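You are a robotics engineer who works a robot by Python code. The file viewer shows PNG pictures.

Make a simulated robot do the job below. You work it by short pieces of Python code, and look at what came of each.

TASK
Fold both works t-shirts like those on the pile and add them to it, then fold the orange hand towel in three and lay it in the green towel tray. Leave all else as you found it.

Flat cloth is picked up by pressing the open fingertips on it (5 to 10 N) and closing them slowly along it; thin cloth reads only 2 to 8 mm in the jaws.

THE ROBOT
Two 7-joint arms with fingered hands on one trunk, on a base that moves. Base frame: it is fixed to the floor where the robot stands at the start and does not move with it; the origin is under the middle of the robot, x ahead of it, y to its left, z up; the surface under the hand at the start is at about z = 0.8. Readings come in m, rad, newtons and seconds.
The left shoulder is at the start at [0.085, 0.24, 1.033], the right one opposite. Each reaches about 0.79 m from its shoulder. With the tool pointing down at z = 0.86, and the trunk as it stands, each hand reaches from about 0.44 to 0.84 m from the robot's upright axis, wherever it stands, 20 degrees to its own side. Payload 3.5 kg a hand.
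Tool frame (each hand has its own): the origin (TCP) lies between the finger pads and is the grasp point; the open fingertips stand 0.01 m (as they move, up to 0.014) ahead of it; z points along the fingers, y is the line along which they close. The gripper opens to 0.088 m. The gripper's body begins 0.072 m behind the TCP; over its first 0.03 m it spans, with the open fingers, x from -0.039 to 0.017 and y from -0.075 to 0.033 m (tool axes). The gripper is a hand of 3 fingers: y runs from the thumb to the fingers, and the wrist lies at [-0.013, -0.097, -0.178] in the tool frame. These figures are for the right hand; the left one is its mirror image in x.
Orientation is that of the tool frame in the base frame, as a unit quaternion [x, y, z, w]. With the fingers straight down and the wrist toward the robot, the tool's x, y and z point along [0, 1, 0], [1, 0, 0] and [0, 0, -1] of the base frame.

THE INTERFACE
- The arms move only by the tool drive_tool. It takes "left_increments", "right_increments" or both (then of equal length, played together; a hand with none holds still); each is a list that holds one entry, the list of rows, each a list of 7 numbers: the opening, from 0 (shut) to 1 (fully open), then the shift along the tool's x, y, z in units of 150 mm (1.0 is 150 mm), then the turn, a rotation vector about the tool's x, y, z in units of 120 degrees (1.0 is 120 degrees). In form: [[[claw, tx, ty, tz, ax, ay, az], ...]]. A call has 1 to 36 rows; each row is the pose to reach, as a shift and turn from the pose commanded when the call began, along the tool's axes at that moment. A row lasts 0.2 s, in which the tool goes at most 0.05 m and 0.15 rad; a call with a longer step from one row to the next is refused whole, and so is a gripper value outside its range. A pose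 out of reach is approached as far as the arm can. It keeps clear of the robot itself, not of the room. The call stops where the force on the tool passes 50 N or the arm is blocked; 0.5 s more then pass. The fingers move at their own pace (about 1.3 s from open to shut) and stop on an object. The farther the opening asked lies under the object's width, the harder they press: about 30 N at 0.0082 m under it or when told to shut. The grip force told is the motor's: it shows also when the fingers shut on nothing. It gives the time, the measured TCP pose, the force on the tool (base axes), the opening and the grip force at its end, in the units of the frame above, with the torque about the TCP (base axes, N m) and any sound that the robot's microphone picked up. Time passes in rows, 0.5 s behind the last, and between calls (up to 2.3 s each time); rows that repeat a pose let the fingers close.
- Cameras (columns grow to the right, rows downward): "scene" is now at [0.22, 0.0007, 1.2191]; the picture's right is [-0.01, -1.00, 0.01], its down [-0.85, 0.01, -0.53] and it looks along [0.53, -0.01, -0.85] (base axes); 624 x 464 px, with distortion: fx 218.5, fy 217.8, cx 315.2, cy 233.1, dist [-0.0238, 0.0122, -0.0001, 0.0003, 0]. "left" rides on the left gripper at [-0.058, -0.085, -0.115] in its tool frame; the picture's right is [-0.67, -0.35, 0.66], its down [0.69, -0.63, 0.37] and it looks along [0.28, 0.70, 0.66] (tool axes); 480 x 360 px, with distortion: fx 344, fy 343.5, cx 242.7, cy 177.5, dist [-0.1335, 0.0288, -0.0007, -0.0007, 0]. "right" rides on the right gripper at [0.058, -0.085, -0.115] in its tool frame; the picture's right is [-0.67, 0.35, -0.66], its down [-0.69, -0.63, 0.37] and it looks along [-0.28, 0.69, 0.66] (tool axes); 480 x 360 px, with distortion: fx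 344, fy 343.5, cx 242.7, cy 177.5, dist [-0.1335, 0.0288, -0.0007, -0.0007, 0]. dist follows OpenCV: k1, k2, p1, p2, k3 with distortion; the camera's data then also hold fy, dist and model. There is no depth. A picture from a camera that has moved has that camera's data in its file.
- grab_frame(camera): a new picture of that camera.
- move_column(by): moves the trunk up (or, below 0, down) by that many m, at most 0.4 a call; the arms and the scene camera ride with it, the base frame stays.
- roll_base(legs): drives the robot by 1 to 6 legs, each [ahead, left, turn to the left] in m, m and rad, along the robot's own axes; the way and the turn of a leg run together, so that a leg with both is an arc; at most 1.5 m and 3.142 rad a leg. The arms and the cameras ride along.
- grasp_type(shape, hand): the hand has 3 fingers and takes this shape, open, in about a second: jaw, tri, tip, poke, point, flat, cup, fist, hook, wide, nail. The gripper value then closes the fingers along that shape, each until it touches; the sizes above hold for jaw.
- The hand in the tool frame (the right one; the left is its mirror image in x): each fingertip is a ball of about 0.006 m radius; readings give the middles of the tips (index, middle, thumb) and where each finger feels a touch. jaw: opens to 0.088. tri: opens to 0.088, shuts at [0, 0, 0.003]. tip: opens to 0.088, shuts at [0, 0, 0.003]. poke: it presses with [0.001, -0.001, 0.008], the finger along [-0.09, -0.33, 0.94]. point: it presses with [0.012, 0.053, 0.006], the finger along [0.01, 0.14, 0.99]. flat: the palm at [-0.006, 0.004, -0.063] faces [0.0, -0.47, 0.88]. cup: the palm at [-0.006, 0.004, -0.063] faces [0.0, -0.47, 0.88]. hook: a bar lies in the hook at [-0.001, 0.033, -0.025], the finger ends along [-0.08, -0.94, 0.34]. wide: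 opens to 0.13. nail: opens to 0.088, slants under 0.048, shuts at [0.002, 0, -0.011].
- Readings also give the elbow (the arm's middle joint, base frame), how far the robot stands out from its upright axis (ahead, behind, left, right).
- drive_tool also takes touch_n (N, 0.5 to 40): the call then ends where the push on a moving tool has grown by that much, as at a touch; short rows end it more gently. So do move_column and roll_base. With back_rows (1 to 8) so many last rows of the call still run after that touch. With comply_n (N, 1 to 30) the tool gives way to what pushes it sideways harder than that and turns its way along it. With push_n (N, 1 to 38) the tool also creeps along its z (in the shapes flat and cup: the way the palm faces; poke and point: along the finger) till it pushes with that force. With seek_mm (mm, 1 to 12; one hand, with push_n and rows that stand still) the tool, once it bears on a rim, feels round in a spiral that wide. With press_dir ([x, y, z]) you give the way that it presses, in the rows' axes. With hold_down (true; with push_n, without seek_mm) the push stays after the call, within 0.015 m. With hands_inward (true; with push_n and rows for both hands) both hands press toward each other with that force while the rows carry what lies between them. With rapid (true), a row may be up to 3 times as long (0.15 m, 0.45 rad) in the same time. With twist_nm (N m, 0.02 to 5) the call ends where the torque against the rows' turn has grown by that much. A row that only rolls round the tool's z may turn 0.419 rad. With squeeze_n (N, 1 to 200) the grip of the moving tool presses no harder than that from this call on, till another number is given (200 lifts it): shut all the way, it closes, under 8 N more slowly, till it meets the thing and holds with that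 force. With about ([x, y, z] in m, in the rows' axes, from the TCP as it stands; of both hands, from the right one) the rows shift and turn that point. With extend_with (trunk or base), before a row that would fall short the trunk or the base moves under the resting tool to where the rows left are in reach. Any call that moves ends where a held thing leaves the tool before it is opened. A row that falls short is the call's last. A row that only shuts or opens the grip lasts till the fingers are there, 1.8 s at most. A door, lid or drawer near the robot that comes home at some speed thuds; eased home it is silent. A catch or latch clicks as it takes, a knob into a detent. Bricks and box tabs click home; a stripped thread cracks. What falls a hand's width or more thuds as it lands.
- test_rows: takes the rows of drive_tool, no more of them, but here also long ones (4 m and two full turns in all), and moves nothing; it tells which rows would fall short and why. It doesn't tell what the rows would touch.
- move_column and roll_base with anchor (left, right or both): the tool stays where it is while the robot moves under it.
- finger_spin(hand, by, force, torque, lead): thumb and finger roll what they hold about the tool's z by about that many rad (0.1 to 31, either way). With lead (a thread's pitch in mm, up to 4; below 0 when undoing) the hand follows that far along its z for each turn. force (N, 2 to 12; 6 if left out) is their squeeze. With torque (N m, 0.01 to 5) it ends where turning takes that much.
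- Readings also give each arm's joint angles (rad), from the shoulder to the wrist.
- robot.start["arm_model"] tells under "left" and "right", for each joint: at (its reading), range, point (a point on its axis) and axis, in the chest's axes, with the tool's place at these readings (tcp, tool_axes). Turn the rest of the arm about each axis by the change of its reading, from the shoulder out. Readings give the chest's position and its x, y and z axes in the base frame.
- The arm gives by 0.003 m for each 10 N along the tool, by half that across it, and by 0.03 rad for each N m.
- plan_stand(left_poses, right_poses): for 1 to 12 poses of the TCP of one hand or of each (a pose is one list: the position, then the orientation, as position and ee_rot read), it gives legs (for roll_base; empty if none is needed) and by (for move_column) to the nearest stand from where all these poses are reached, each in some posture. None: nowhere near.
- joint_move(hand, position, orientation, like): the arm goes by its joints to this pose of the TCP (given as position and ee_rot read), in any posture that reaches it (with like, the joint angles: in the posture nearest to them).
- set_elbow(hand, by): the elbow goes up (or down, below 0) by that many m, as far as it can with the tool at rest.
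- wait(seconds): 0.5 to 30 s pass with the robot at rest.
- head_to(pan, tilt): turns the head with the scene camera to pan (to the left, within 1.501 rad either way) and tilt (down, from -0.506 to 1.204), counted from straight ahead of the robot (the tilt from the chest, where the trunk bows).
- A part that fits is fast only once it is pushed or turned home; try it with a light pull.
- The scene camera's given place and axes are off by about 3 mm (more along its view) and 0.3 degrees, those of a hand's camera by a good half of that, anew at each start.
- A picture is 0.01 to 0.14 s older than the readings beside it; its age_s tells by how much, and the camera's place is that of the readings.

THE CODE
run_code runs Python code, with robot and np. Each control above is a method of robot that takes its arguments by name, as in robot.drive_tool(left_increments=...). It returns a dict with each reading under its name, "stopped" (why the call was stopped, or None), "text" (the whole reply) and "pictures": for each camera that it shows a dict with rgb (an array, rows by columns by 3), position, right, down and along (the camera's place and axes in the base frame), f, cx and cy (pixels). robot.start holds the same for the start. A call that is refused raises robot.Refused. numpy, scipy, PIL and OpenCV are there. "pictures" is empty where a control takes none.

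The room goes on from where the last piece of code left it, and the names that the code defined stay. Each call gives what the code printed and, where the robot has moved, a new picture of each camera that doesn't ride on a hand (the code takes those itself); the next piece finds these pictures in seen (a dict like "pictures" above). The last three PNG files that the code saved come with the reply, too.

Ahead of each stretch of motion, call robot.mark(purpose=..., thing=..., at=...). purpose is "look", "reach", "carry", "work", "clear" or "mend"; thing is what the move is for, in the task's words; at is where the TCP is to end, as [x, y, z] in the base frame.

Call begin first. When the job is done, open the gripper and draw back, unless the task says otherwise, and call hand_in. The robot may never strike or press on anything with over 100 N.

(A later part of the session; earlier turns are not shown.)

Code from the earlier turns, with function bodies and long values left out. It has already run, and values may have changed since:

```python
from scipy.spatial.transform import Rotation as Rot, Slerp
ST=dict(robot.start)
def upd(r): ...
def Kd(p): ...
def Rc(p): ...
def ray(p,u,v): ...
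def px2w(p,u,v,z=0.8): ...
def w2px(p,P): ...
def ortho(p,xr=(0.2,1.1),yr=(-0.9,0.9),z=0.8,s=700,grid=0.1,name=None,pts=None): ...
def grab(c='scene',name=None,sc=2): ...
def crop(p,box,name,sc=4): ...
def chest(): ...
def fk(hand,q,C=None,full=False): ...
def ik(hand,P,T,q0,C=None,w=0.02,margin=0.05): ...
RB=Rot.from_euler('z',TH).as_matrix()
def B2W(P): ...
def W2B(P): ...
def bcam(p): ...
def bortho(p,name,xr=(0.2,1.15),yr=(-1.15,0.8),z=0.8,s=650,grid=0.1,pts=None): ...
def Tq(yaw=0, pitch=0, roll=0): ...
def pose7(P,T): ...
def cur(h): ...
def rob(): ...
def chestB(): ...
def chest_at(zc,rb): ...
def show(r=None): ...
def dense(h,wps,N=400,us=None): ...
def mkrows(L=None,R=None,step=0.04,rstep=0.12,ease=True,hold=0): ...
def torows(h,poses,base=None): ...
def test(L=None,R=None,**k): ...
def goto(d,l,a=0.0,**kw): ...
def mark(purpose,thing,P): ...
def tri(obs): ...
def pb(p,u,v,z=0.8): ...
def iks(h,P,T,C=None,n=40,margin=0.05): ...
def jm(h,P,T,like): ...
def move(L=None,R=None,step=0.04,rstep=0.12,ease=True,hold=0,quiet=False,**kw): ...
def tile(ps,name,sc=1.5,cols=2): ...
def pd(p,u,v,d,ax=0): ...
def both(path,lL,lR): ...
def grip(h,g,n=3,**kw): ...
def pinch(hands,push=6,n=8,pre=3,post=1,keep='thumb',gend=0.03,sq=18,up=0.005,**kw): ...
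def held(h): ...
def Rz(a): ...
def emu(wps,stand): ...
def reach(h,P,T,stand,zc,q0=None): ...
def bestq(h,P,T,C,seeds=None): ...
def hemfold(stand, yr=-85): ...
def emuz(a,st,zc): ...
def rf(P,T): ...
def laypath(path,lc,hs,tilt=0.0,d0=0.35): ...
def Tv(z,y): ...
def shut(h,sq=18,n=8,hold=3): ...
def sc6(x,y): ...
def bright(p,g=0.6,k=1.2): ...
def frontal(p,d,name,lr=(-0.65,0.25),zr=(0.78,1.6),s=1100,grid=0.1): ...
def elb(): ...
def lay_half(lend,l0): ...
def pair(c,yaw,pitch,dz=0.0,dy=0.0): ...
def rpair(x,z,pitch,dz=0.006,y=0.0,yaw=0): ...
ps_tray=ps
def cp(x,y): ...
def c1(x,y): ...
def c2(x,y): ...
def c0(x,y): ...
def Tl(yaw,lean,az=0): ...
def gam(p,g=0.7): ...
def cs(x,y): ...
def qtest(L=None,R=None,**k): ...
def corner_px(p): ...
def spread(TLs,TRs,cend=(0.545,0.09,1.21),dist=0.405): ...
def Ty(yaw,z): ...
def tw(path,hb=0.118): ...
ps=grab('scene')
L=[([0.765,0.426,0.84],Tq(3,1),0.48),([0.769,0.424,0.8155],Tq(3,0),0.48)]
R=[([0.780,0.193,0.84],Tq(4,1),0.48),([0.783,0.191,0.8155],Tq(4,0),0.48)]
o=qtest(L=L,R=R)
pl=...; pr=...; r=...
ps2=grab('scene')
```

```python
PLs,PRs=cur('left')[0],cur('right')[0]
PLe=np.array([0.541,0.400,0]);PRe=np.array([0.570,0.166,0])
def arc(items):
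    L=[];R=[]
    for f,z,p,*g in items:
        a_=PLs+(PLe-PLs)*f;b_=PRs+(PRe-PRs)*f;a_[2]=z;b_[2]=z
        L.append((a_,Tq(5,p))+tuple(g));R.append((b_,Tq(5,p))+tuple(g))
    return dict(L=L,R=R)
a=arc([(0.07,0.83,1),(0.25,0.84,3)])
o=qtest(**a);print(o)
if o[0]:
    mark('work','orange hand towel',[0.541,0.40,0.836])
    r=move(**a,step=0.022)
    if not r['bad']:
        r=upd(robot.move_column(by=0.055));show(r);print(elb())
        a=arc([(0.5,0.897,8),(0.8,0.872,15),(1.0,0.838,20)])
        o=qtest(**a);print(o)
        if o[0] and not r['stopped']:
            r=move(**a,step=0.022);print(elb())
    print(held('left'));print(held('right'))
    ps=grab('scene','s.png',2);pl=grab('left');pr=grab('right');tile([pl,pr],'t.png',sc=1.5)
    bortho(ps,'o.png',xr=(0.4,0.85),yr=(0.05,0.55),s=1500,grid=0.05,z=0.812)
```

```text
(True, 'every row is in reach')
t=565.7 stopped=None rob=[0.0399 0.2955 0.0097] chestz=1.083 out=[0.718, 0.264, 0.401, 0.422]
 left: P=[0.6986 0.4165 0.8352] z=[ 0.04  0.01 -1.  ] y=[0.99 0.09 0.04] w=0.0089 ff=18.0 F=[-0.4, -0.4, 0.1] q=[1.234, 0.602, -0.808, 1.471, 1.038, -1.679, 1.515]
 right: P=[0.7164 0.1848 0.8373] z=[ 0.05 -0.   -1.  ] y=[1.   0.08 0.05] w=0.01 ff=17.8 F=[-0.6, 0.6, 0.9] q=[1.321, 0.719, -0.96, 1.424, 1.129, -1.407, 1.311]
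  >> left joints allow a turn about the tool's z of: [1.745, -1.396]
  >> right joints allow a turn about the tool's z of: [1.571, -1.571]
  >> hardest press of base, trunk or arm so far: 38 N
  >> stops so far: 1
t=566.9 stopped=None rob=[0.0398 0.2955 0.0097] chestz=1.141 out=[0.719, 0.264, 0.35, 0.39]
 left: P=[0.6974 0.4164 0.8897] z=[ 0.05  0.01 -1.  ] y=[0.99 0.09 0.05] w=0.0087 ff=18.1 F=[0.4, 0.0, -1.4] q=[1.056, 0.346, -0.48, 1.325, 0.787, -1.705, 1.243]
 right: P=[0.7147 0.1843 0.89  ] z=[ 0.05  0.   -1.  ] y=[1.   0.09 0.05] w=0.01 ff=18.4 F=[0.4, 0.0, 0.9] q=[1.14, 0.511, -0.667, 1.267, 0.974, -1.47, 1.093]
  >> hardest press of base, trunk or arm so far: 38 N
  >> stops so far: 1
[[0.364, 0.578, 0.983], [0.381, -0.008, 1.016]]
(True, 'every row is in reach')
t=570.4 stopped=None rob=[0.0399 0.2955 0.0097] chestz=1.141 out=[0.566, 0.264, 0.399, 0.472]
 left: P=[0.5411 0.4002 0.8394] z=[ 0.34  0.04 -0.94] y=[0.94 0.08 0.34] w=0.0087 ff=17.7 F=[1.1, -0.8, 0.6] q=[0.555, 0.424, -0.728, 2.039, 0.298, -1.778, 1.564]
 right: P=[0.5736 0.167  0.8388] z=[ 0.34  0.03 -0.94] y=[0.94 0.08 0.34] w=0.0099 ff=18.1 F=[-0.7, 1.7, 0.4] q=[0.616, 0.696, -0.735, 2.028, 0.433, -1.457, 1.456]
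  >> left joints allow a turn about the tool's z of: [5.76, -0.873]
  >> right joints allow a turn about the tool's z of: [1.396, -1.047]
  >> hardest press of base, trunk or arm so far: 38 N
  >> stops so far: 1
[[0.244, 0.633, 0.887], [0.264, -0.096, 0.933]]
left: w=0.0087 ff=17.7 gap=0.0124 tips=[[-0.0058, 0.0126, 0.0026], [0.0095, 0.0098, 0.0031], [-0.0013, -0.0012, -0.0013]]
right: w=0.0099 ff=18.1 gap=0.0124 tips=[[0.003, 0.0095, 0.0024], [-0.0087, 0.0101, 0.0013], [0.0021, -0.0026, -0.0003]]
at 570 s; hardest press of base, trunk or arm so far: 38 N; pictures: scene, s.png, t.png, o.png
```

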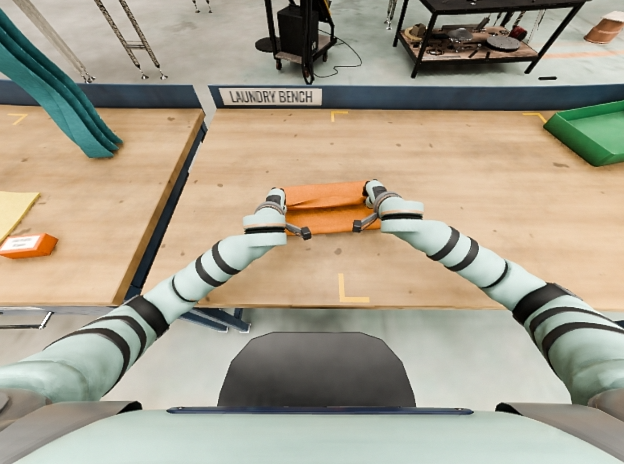

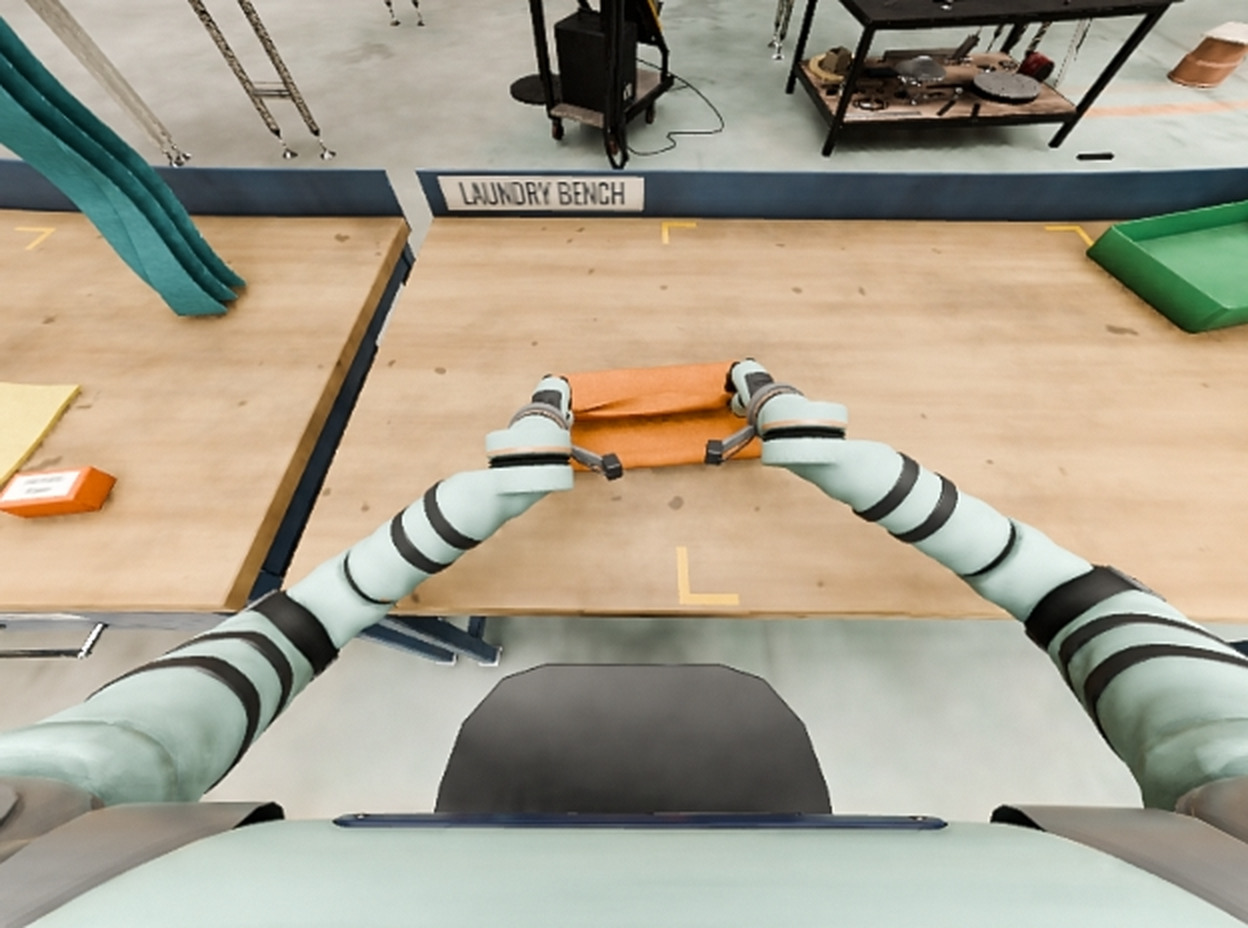

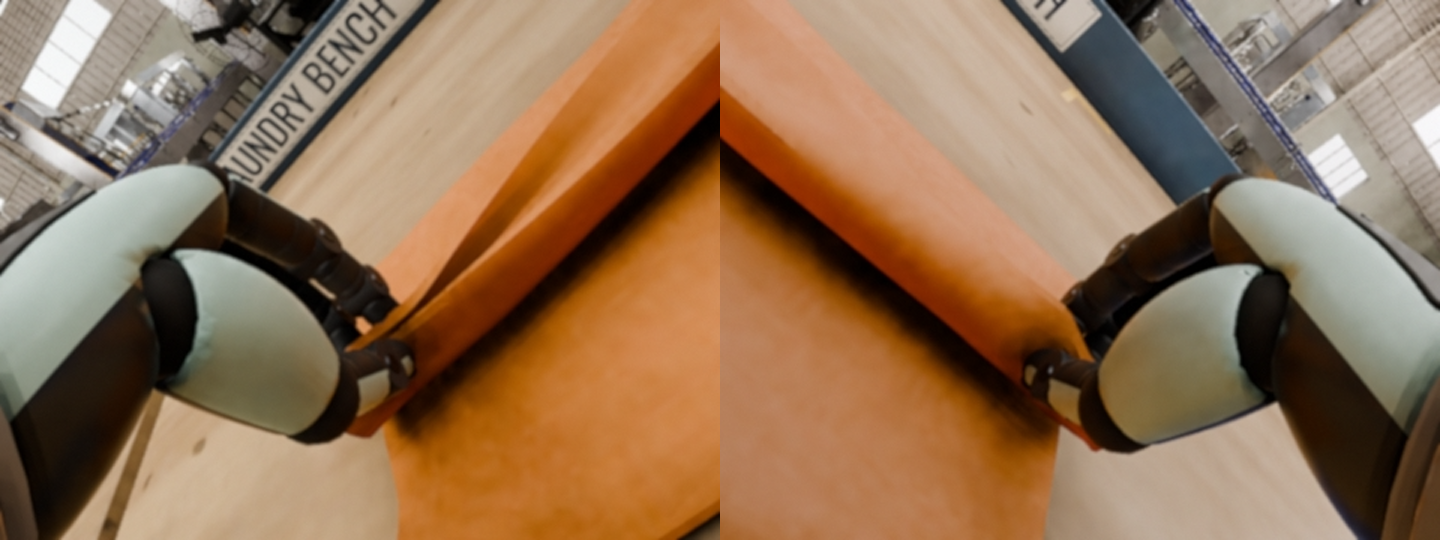

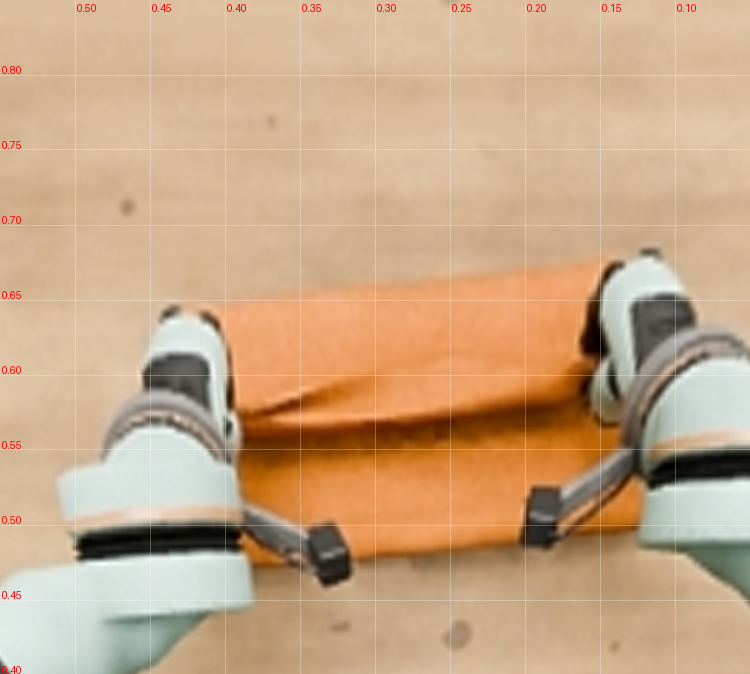

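```python
a=arc([(1.0,0.834,12,0.4),(1.12,0.828,4,0.4),(1.27,0.829,0,0.4),(1.38,0.836,0,0.4),(1.42,0.87,0,0.42)])
o=qtest(**a);print(o)
if o[0]:
    grip(['left','right'],0.4,n=3)
    r=move(**a,step=0.02);print(elb())
    ps=grab('scene','s.png',2);pl=grab('left');pr=grab('right');tile([pl,pr],'t.png',sc=1.5)
    bortho(ps,'o.png',xr=(0.4,0.85),yr=(0.05,0.55),s=1500,grid=0.05,z=0.815)
```

```text
(True, 'every row is in reach')
t=574.5 stopped=None rob=[0.0399 0.2955 0.0097] chestz=1.141 out=[0.501, 0.264, 0.326, 0.485]
 left: P=[0.4541 0.389  0.8707] z=[-0. -0. -1.] y=[ 1.    0.09 -0.  ] w=0.0368 ff=0.0 F=[-0.7, 0.1, 0.3] q=[0.461, 0.136, -0.518, 2.255, 0.841, -2.532, 1.662]
 right: P=[0.4882 0.1545 0.8692] z=[-0.    0.01 -1.  ] y=[ 1.    0.09 -0.  ] w=0.0351 ff=0.1 F=[0.3, 0.4, -0.4] q=[0.644, 0.74, -0.616, 2.26, 1.107, -2.028, 1.646]
  >> left joints allow a turn about the tool's z of: [5.76, -0.349]
  >> right joints allow a turn about the tool's z of: [0.524, -5.411]
  >> hardest press of base, trunk or arm so far: 38 N
  >> stops so far: 1
[[0.214, 0.555, 0.86], [0.271, -0.107, 0.945]]
at 574 s; hardest press of base, trunk or arm so far: 38 N; pictures: scene, s.png, t.png, o.png
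```

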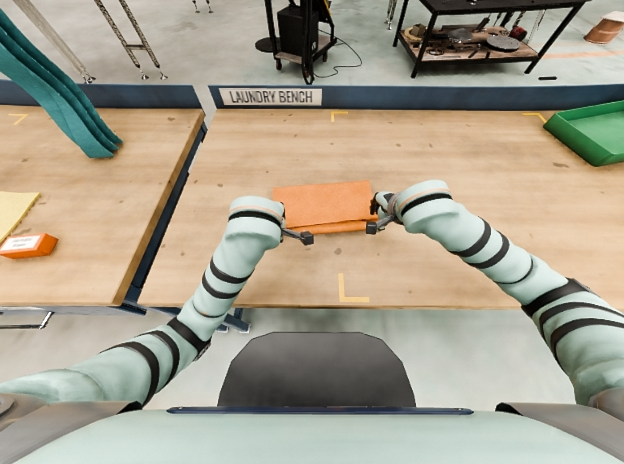

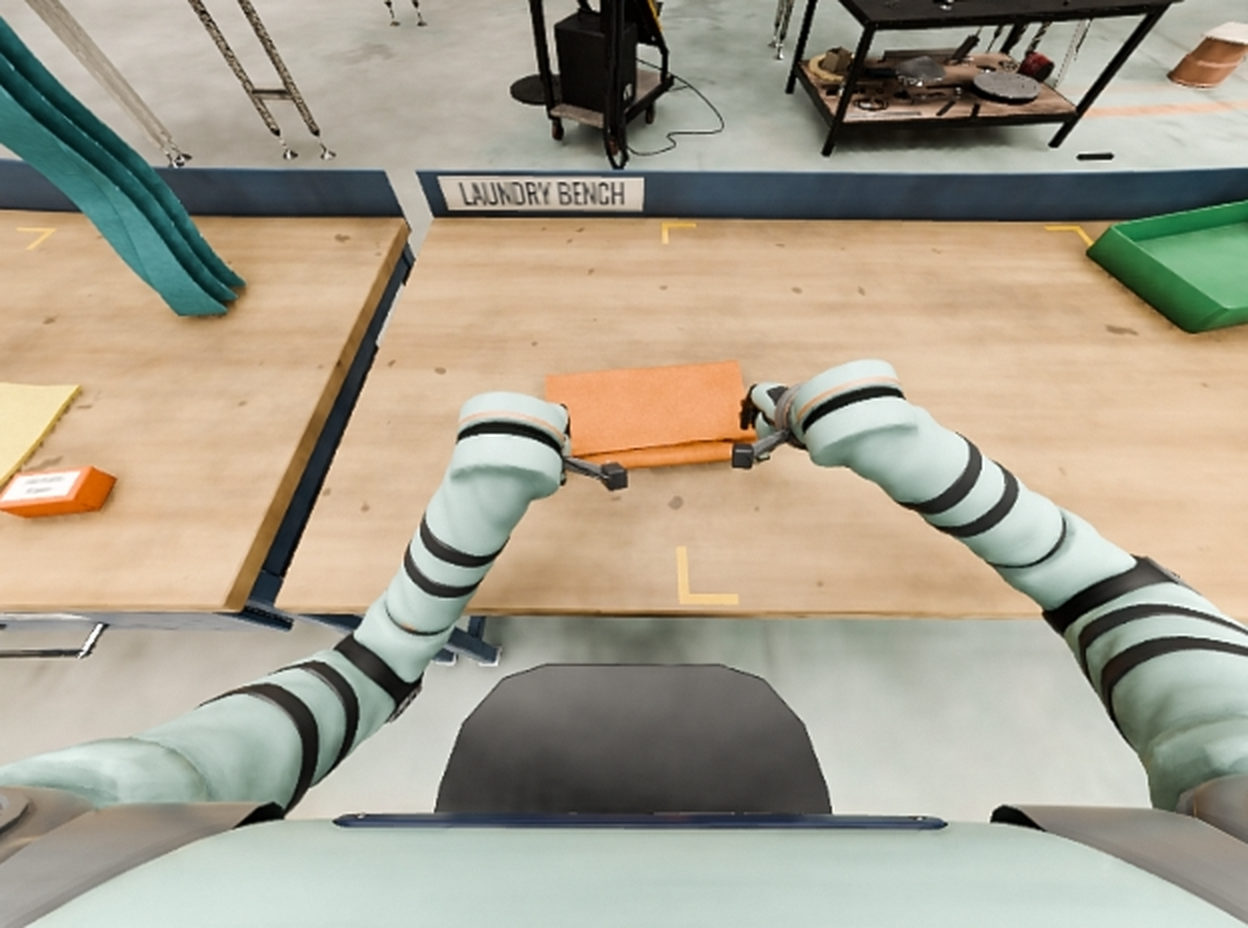

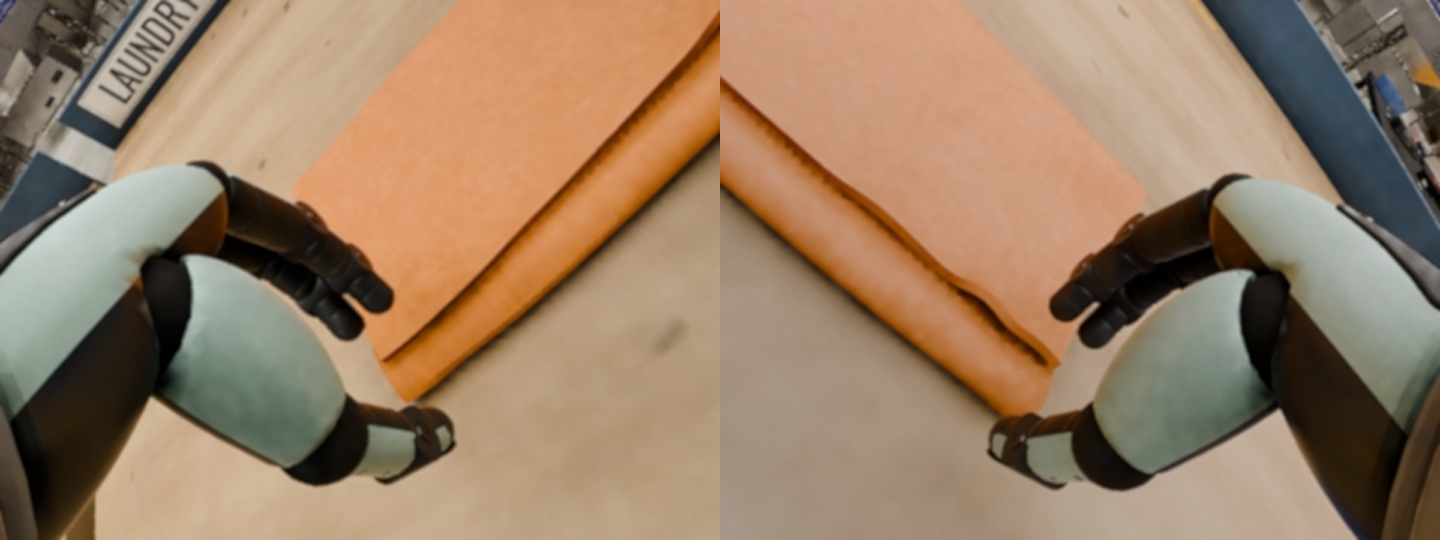

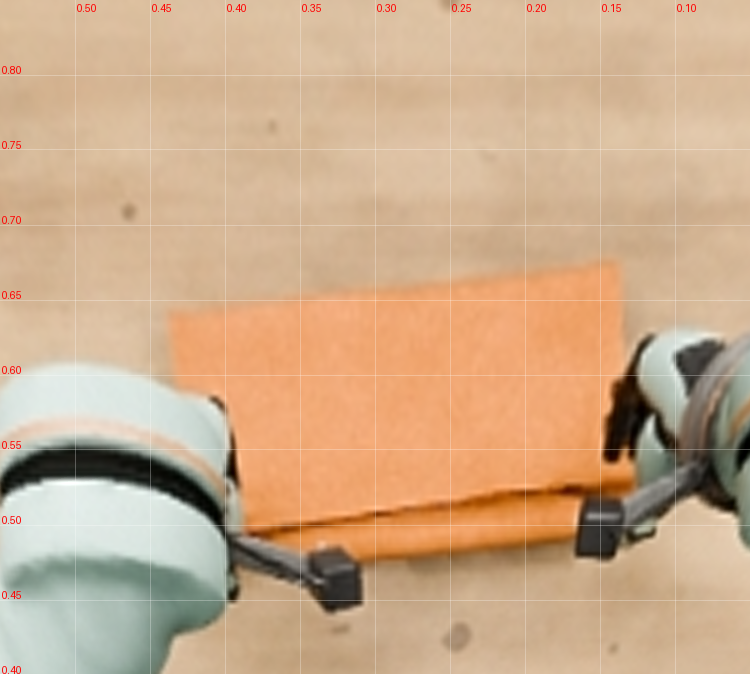

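```python
for nm,(u,v) in {'table leg L':(635,247),'table leg R':(830,243),'small1':(860,251),'small2':(842,270),'hose':(450,262),'cart wheel':(410,237),'reel':(962,198)}.items():
    print(nm,pb(ps_tray,u/2,v/2,0.0).round(2))
print('board top',pd(ps_tray,738/2,290/2,1.09),pd(ps_tray,600/2,289/2,1.09),'bench corner',pb(ps_tray,735/2,319/2,0.8),pb(ps_tray,799/2,607/2,0.8))
print('floor hidden up to',pb(ps_tray,600/2,288/2,0.0))
print(ST['stands out'])
# reach from the front for the record
Pc=np.array([0.9185,-0.776,0]);tv=Rz(np.radians(13.4))[:,0];tu=Rz(np.radians(13.4))[:,1]
def pose(P,T): return list(map(float,B2W(P)))+list(map(float,Rot.from_matrix(RB@T).as_quat()))
for yaw,sg,nm in ((13.4,1,'thumbs to the front'),(193.4,-1,'thumbs to the back')):
    lp=[pose(Pc+sg*(s*tv+0.117*tu)+[0,0,z],Tq(yaw,p)) for s,z,p in ((-0.07,0.96,10),(0.04,0.835,0))]
    rp=[pose(Pc+sg*(s*tv-0.117*tu)+[0,0,z],Tq(yaw,p)) for s,z,p in ((-0.07,0.96,10),(0.04,0.835,0))]
    print(nm,robot.plan_stand(left_poses=lp,right_poses=rp)['text'][:400])
```

```text
table leg L [ 3.17 -0.85  0.  ]
table leg R [ 3.25 -2.26  0.  ]
small1 [ 3.13 -2.45  0.  ]
small2 [ 2.87 -2.24  0.  ]
hose [2.96 0.42 0.  ]
cart wheel [3.33 0.82 0.  ]
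reel [ 4.06 -3.6   0.  ]
board top [ 1.09   -1.108   0.8913] [ 1.09   -0.7502  0.8924] bench corner [ 1.0974 -1.1184  0.8   ] [ 0.2901 -1.1108  0.8   ]
floor hidden up to [ 2.6268 -0.626   0.    ]
[0.501, 0.264, 0.326, 0.485]
thumbs to the front legs: None
by: None
thumbs to the back legs: None
by: None
at 574 s; hardest press of base, trunk or arm so far: 38 N; pictures: scene
```

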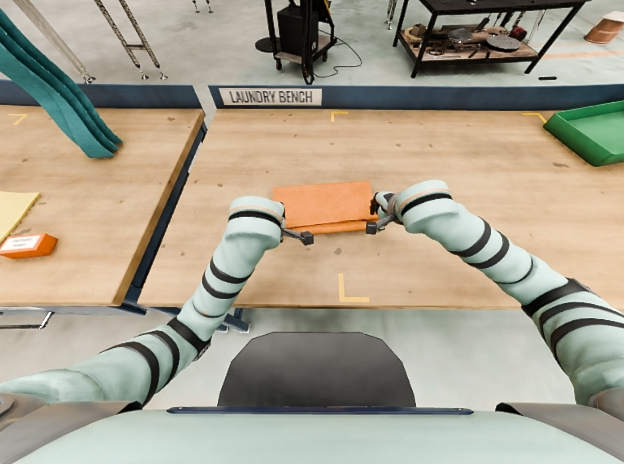

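```python
mark('reach','orange hand towel',[0.628,0.403,0.82])
r=upd(robot.move_column(by=0.05));show(r);print(elb())
L=[([0.55,0.397,0.91],Tq(6,0),0.5),([0.622,0.403,0.872],Tq(6,-2),0.55)]
R=[([0.58,0.163,0.91],Tq(6,0),0.5),([0.648,0.17,0.872],Tq(6,-2),0.55)]
o=qtest(L=L,R=R);print(o)
if o[0] and not r['stopped']:
    r=move(L=L,R=R,step=0.035);print(elb())
    ps=grab('scene');pl=grab('left');pr=grab('right');tile([pl,pr],'t.png',sc=1.5)
    bortho(pl,'o.png',xr=(0.56,0.72),yr=(0.30,0.48),s=3500,grid=0.02,z=0.814)
    bortho(pr,'o2.png',xr=(0.56,0.72),yr=(0.09,0.27),s=3500,grid=0.02,z=0.814)
```

```text
t=575.7 stopped=None rob=[0.0399 0.2955 0.0097] chestz=1.192 out=[0.502, 0.264, 0.347, 0.478]
 left: P=[0.4543 0.3903 0.9203] z=[-0. -0. -1.] y=[ 1.    0.09 -0.  ] w=0.0368 ff=0.1 F=[-0.9, -0.8, 0.2] q=[0.482, 0.218, -0.559, 2.194, 0.899, -2.468, 1.719]
 right: P=[0.4881 0.1544 0.9199] z=[-0.  0. -1.] y=[ 1.    0.09 -0.  ] w=0.0351 ff=0.0 F=[0.0, -0.2, -0.3] q=[0.616, 0.71, -0.62, 2.19, 1.087, -1.984, 1.587]
  >> hardest press of base, trunk or arm so far: 38 N
  >> stops so far: 1
[[0.221, 0.579, 0.923], [0.261, -0.098, 1.0]]
(True, 'every row is in reach')
t=577.8 stopped=None rob=[0.0399 0.2955 0.0097] chestz=1.192 out=[0.666, 0.264, 0.359, 0.409]
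 left: P=[0.6229 0.4038 0.8705] z=[-0.03 -0.   -1.  ] y=[ 0.99  0.11 -0.03] w=0.0477 ff=0.0 F=[-1.1, -0.8, 0.5] q=[0.84, 0.325, -0.579, 1.452, 0.77, -1.74, 1.37]
 right: P=[0.6487 0.1707 0.873 ] z=[-0.03 -0.01 -1.  ] y=[ 0.99  0.1  -0.03] w=0.0486 ff=0.1 F=[0.3, -0.1, -0.2] q=[0.902, 0.51, -0.67, 1.396, 0.934, -1.484, 1.103]
  >> left joints allow a turn about the tool's z of: [1.92, -1.396]
  >> right joints allow a turn about the tool's z of: [1.571, -1.396]
  >> hardest press of base, trunk or arm so far: 38 N
  >> stops so far: 1
[[0.314, 0.588, 0.995], [0.329, -0.029, 1.026]]
at 578 s; hardest press of base, trunk or arm so far: 38 N; pictures: scene, t.png, o.png, o2.png
```

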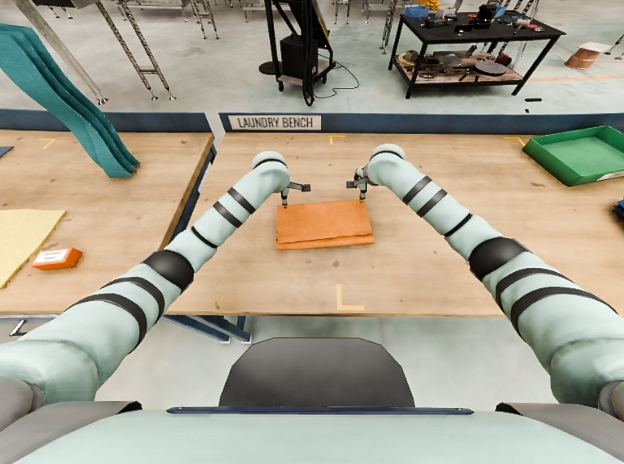

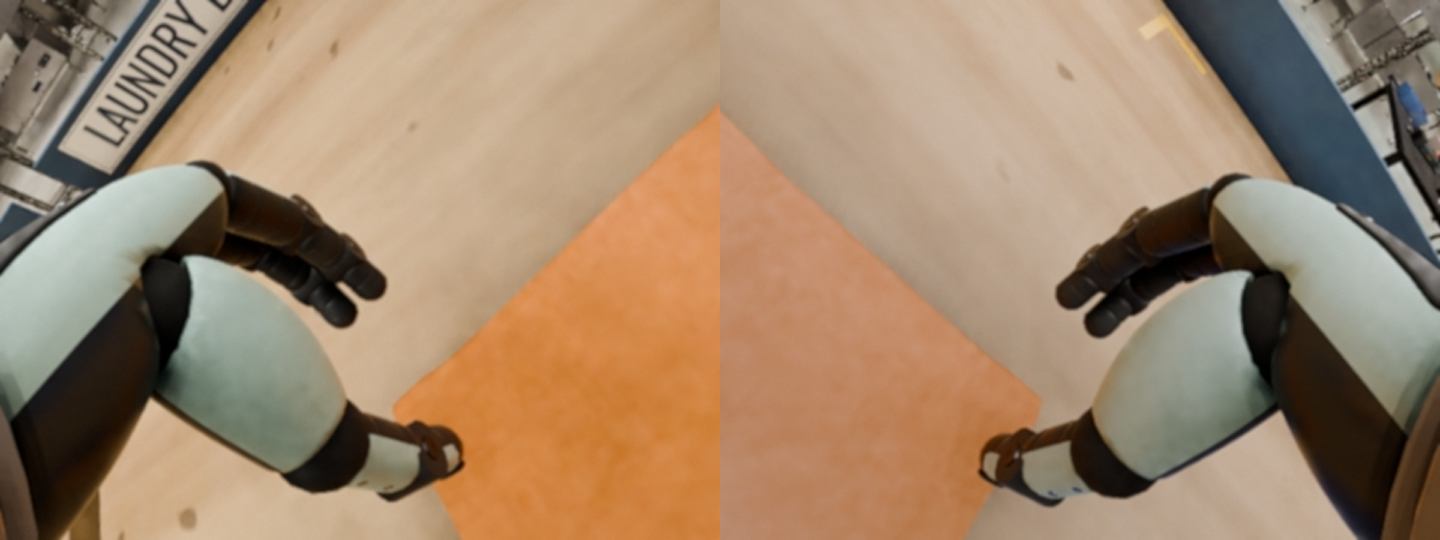

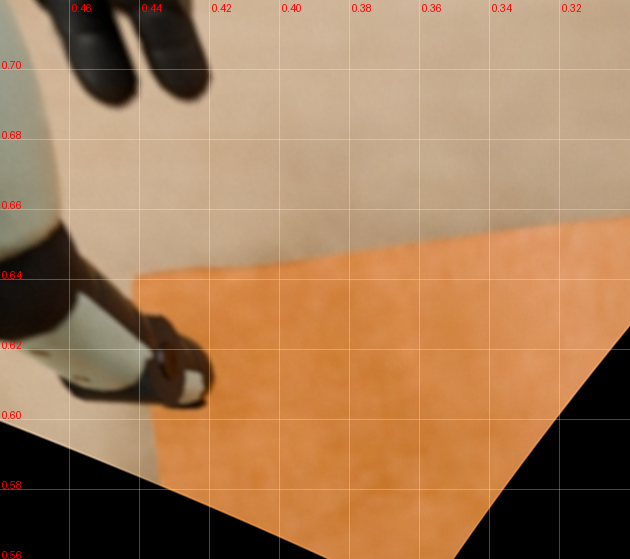

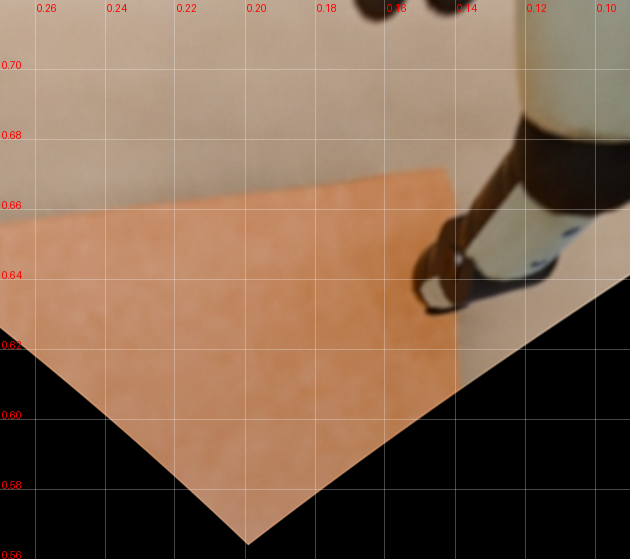

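```python
L=[([0.625,0.396,0.845],Tq(6,-5),0.56),([0.625,0.395,0.8205],Tq(6,-6),0.56)]
R=[([0.646,0.183,0.845],Tq(6,-5),0.56),([0.646,0.184,0.8205],Tq(6,-6),0.56)]
o=qtest(L=L,R=R);print(o)
if o[0]:
    r=move(L=L,R=R,step=0.022)
    if not r['bad']:
        mark('carry','orange hand towel',[0.602,0.393,0.815])
        r=pinch(['left','right'],push=7,n=8,pre=3,keep='thumb',sq=22)
        print(held('left'));print(held('right'));print(elb())
    ps=grab('scene');pl=grab('left');pr=grab('right');tile([pl,pr],'t.png',sc=1.5)
    bortho(ps,'o.png',xr=(0.4,0.85),yr=(0.05,0.55),s=1500,grid=0.05,z=0.815)
```

```text
(True, 'every row is in reach')
t=579.2 stopped=None rob=[0.0399 0.2955 0.0097] chestz=1.192 out=[0.665, 0.264, 0.346, 0.385]
 left: P=[0.6241 0.3961 0.822 ] z=[-0.1  -0.01 -1.  ] y=[ 0.99  0.1  -0.1 ] w=0.0478 ff=0.1 F=[-0.4, -0.3, -0.5] q=[0.846, 0.281, -0.621, 1.274, 0.733, -1.593, 1.304]
 right: P=[0.6459 0.1834 0.8209] z=[-0.1  -0.01 -0.99] y=[ 0.99  0.1  -0.1 ] w=0.0492 ff=0.1 F=[0.6, 0.2, 0.0] q=[0.902, 0.424, -0.712, 1.22, 0.899, -1.379, 1.04]
  >> left joints allow a turn about the tool's z of: [1.571, -1.047]
  >> right joints allow a turn about the tool's z of: [1.222, -1.222]
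  >> hardest press of base, trunk or arm so far: 38 N
  >> stops so far: 1
closed: [('left', 0.0122, 21.4, [2.3, -0.4, 7.6], array([0.5994, 0.3917, 0.8167])), ('right', 0.0091, 21.9, [1.1, 1.4, 7.2], array([0.6223, 0.1831, 0.8147]))] None
left: w=0.0122 ff=21.4 gap=0.0175 tips=[[-0.0066, 0.0094, 0.0018], [0.0098, 0.0123, 0.0012], [-0.0029, -0.0067, 0.0]]
right: w=0.0091 ff=21.9 gap=0.0148 tips=[[0.0013, 0.0103, 0.0026], [-0.0102, 0.0083, 0.0027], [-0.0005, -0.0055, 0.0]]
[[0.299, 0.578, 0.975], [0.316, -0.016, 1.004]]
at 582 s; hardest press of base, trunk or arm so far: 38 N; pictures: scene, t.png, o.png
```

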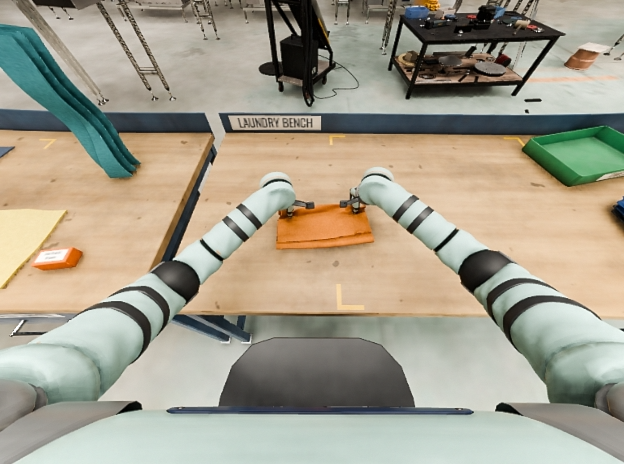

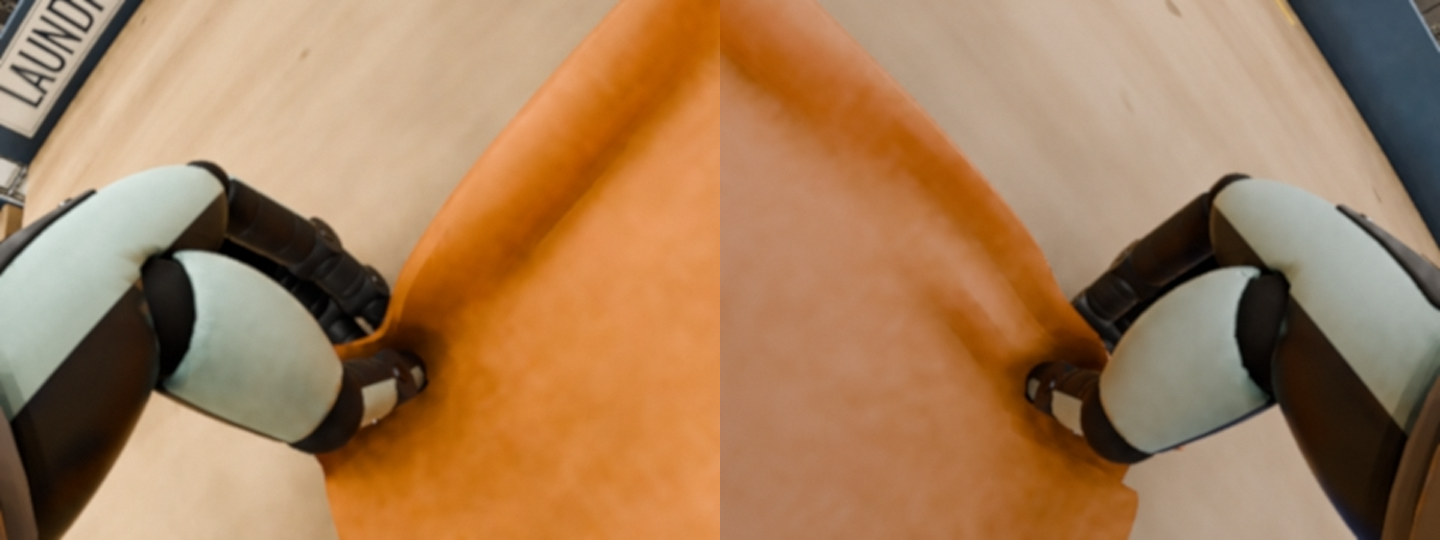

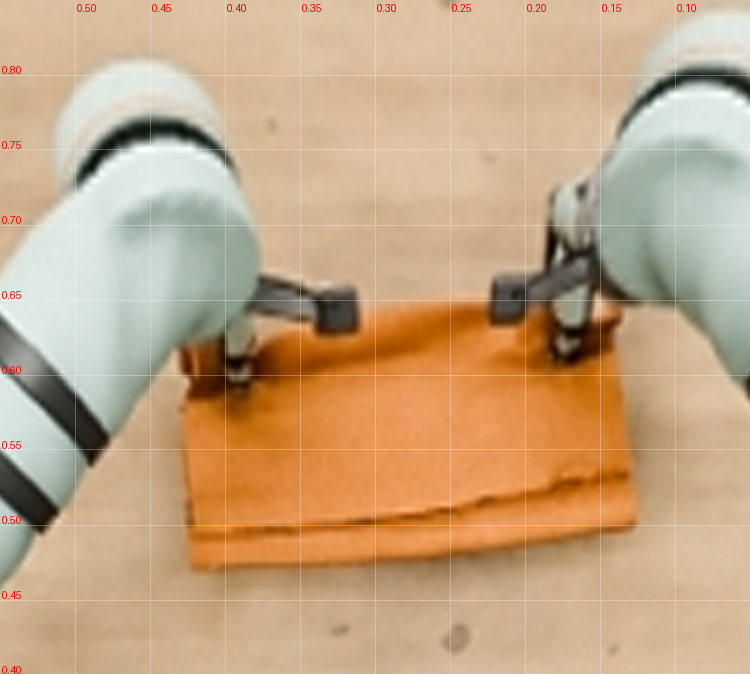

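```python
hs=0.105
def pair2(c,yaw,pitch):
    e=Rz(np.radians(yaw))@np.array([0,hs,0]);c=np.array(c,float)
    return (c+e,Tq(yaw,pitch)),(c-e,Tq(yaw,pitch))
w=[pair2([0.60,0.287,0.86],6,-3),pair2([0.575,0.29,0.93],4,2),pair2([0.555,0.30,0.985],0.5,8)]
L=[x[0] for x in w];R=[x[1] for x in w]
o=qtest(L=L,R=R);print(o)
if o[0]:
    mark('carry','orange hand towel',[0.885,-0.89,0.835])
    r=move(L=L,R=R,step=0.025);print(elb());print(held('left'));print(held('right'))
    if not r['bad']:
        r=upd(robot.move_column(by=0.07));show(r);print(elb())
    ps=grab('scene','s.png',2);pl=grab('left');pr=grab('right');tile([pl,pr],'t.png',sc=1.5)
    frontal(ps,0.555,'f.png',(0.08,0.52),(0.85,1.15))
```

```text
(True, 'every row is in reach')
t=584.5 stopped=None rob=[0.0399 0.2955 0.0097] chestz=1.193 out=[0.556, 0.264, 0.363, 0.416]
 left: P=[0.5549 0.4061 0.9809] z=[ 0.13  0.01 -0.99] y=[0.99 0.01 0.13] w=0.0052 ff=22.0 F=[-0.1, -2.3, -0.9] q=[0.737, 0.33, -0.454, 1.995, 0.892, -2.185, 1.477]
 right: P=[0.5565 0.1946 0.983 ] z=[ 0.13  0.   -0.99] y=[0.99 0.01 0.13] w=0.0068 ff=22.2 F=[0.6, 1.3, -0.1] q=[0.817, 0.529, -0.579, 2.019, 1.033, -2.114, 1.632]
  >> left joints allow a turn about the tool's z of: [5.411, -1.047]
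  >> right joints allow a turn about the tool's z of: [1.047, -5.411]
  >> hardest press of base, trunk or arm so far: 38 N
  >> stops so far: 1
[[0.292, 0.597, 0.977], [0.314, -0.042, 1.013]]
left: w=0.0052 ff=22.0 gap=0.0166 tips=[[-0.0049, 0.0085, 0.0024], [0.0101, 0.0101, 0.0029], [0.0002, -0.0073, 0.0021]]
right: w=0.0068 ff=22.2 gap=0.0151 tips=[[0.0009, 0.0095, 0.003], [-0.0102, 0.0083, 0.0027], [-0.0011, -0.0062, 0.0015]]
t=586.0 stopped=None rob=[0.0399 0.2955 0.0097] chestz=1.263 out=[0.556, 0.264, 0.307, 0.334]
 left: P=[0.5555 0.4057 1.0507] z=[ 0.14  0.01 -0.99] y=[0.99 0.01 0.14] w=0.0052 ff=21.7 F=[0.1, -1.5, -0.6] q=[0.579, -0.11, -0.14, 1.909, 0.459, -2.056, 0.92]
 right: P=[0.5567 0.195  1.0528] z=[ 0.13  0.   -0.99] y=[0.99 0.01 0.13] w=0.0068 ff=21.7 F=[0.5, 1.6, 0.4] q=[0.644, 0.211, -0.335, 1.936, 0.778, -2.121, 1.271]
  >> hardest press of base, trunk or arm so far: 38 N
  >> stops so far: 1
[[0.235, 0.489, 1.02], [0.268, 0.03, 1.034]]
at 587 s; hardest press of base, trunk or arm so far: 38 N; pictures: scene, s.png, t.png, f.png
```

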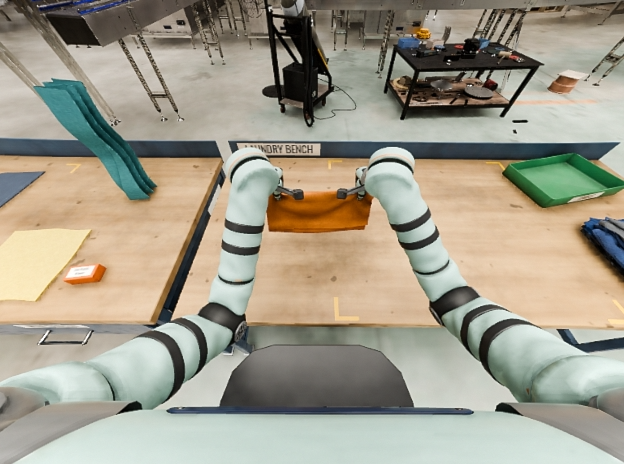

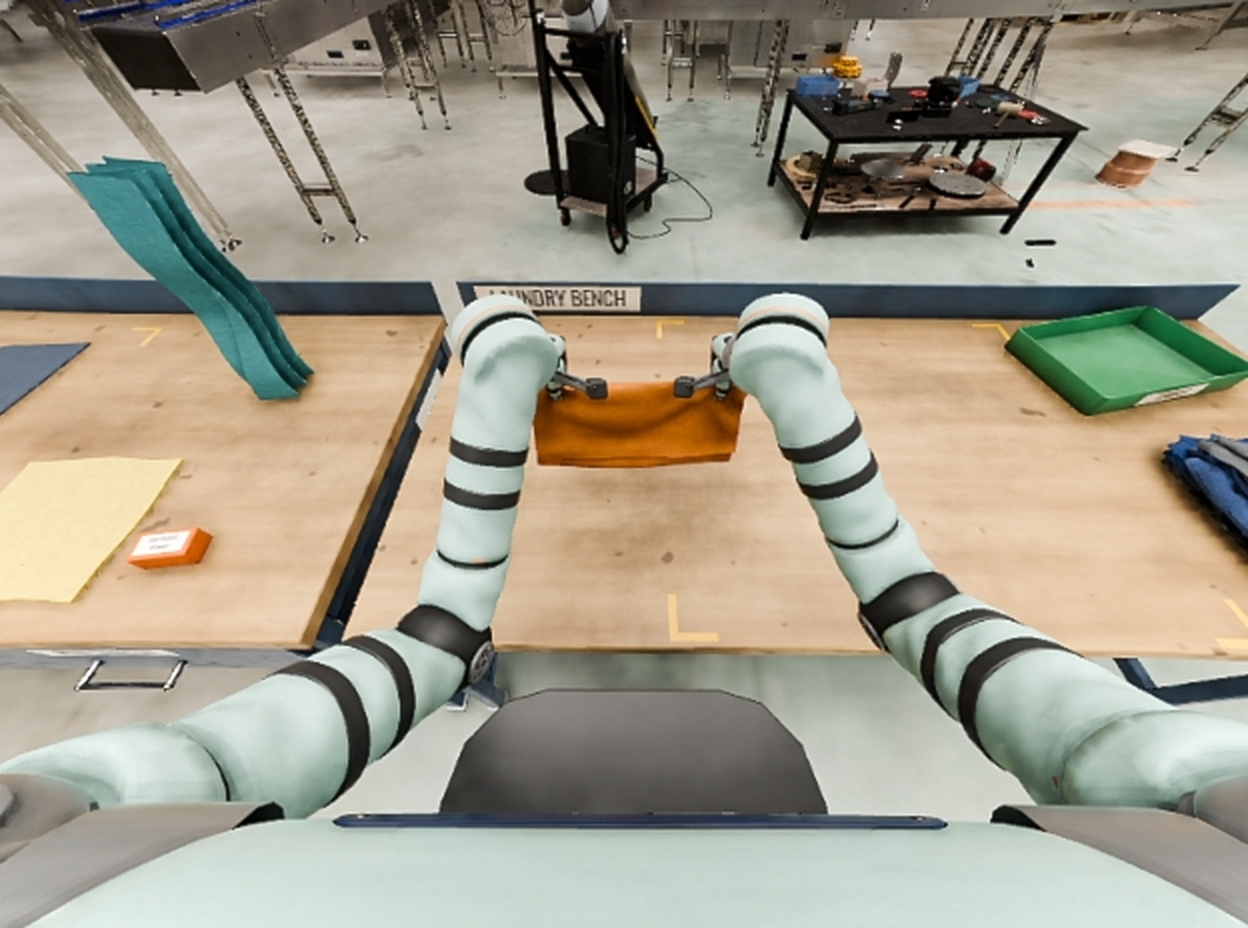

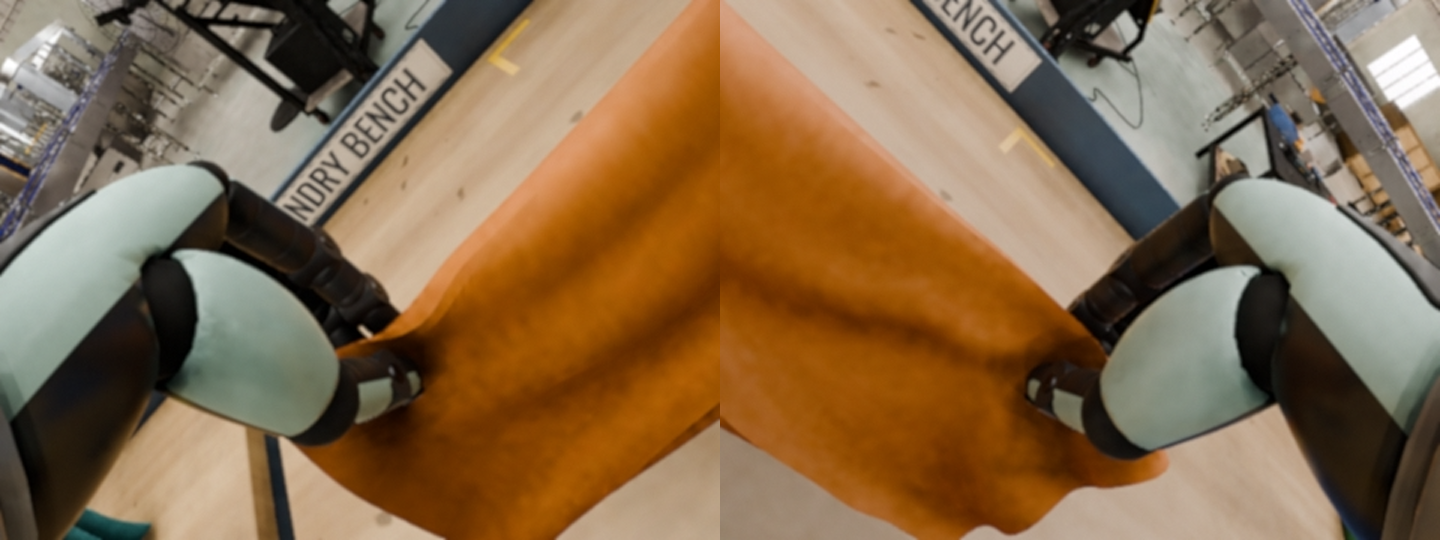

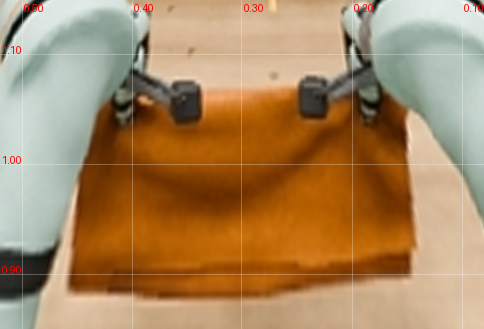

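```python
def legs_to(stands):
    rb=np.array(rob());out=[]
    for d,l,a_ in stands:
        dx=Rz(-rb[2])[:2,:2]@(np.array([d,l])-rb[:2]);da=a_-rb[2]
        if abs(da)>1e-4:
            V=np.array([[np.sin(da),-(1-np.cos(da))],[1-np.cos(da),np.sin(da)]])/da;dx=np.linalg.solve(V,dx)
        out.append([float(dx[0]),float(dx[1]),float(da)]);rb=np.array([d,l,a_])
    return out
r=upd(robot.move_column(by=0.06));show(r)
lg=legs_to([(-0.10,-1.11,0.0),(0.29,-1.51,np.pi/2)]);print(lg)
r=upd(robot.roll_base(legs=lg));show(r);print(held('left'));print(held('right'))
ps=grab('scene','s.png',2)
```

```text
t=590.0 stopped=None rob=[0.0399 0.2955 0.0097] chestz=1.324 out=[0.556, 0.264, 0.337, 0.336]
 left: P=[0.5555 0.4064 1.1107] z=[ 0.14  0.01 -0.99] y=[0.99 0.01 0.14] w=0.0052 ff=22.0 F=[0.7, -1.1, 0.5] q=[0.654, 0.229, -0.396, 1.88, 0.761, -2.068, 1.3]
 right: P=[0.5565 0.1942 1.1127] z=[ 0.13  0.   -0.99] y=[0.99 0.01 0.13] w=0.0068 ff=22.6 F=[-0.5, 0.9, -0.9] q=[0.632, 0.216, -0.347, 1.897, 0.764, -2.079, 1.257]
  >> hardest press of base, trunk or arm so far: 38 N
  >> stops so far: 1
[[-0.14672719412854762, -1.404842072675288, -0.009686339849086942], [-0.007853981633974412, -0.6204645490839842, 1.5707963267948966]]
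t=601.2 stopped=None rob=[ 0.2936 -1.5065  1.5717] chestz=1.325 out=[0.557, 0.248, 0.338, 0.333]
 left: P=[ 0.187  -0.9877  1.1114] z=[-0.01  0.14 -0.99] y=[-0.01  0.99  0.14] w=0.0045 ff=22.0 F=[1.4, 1.4, -0.7] q=[0.656, 0.229, -0.394, 1.881, 0.761, -2.072, 1.3]
 right: P=[ 0.3996 -0.9879  1.1132] z=[ 0.    0.13 -0.99] y=[-0.01  0.99  0.13] w=0.0061 ff=22.2 F=[-1.7, -0.4, -1.1] q=[0.635, 0.213, -0.347, 1.897, 0.764, -2.089, 1.257]
  >> hardest press of base, trunk or arm so far: 38 N
  >> stops so far: 1
  >> cut short: leg 2
left: w=0.0045 ff=22.0 gap=0.0156 tips=[[-0.0047, 0.0077, 0.0028], [0.0094, 0.0094, 0.0033], [0.0047, -0.007, 0.0022]]
right: w=0.0061 ff=22.2 gap=0.0127 tips=[[0.0009, 0.0095, 0.003], [-0.0099, 0.0056, 0.002], [0.0039, -0.0052, 0.0]]
at 601 s; hardest press of base, trunk or arm so far: 38 N; pictures: scene, s.png
```

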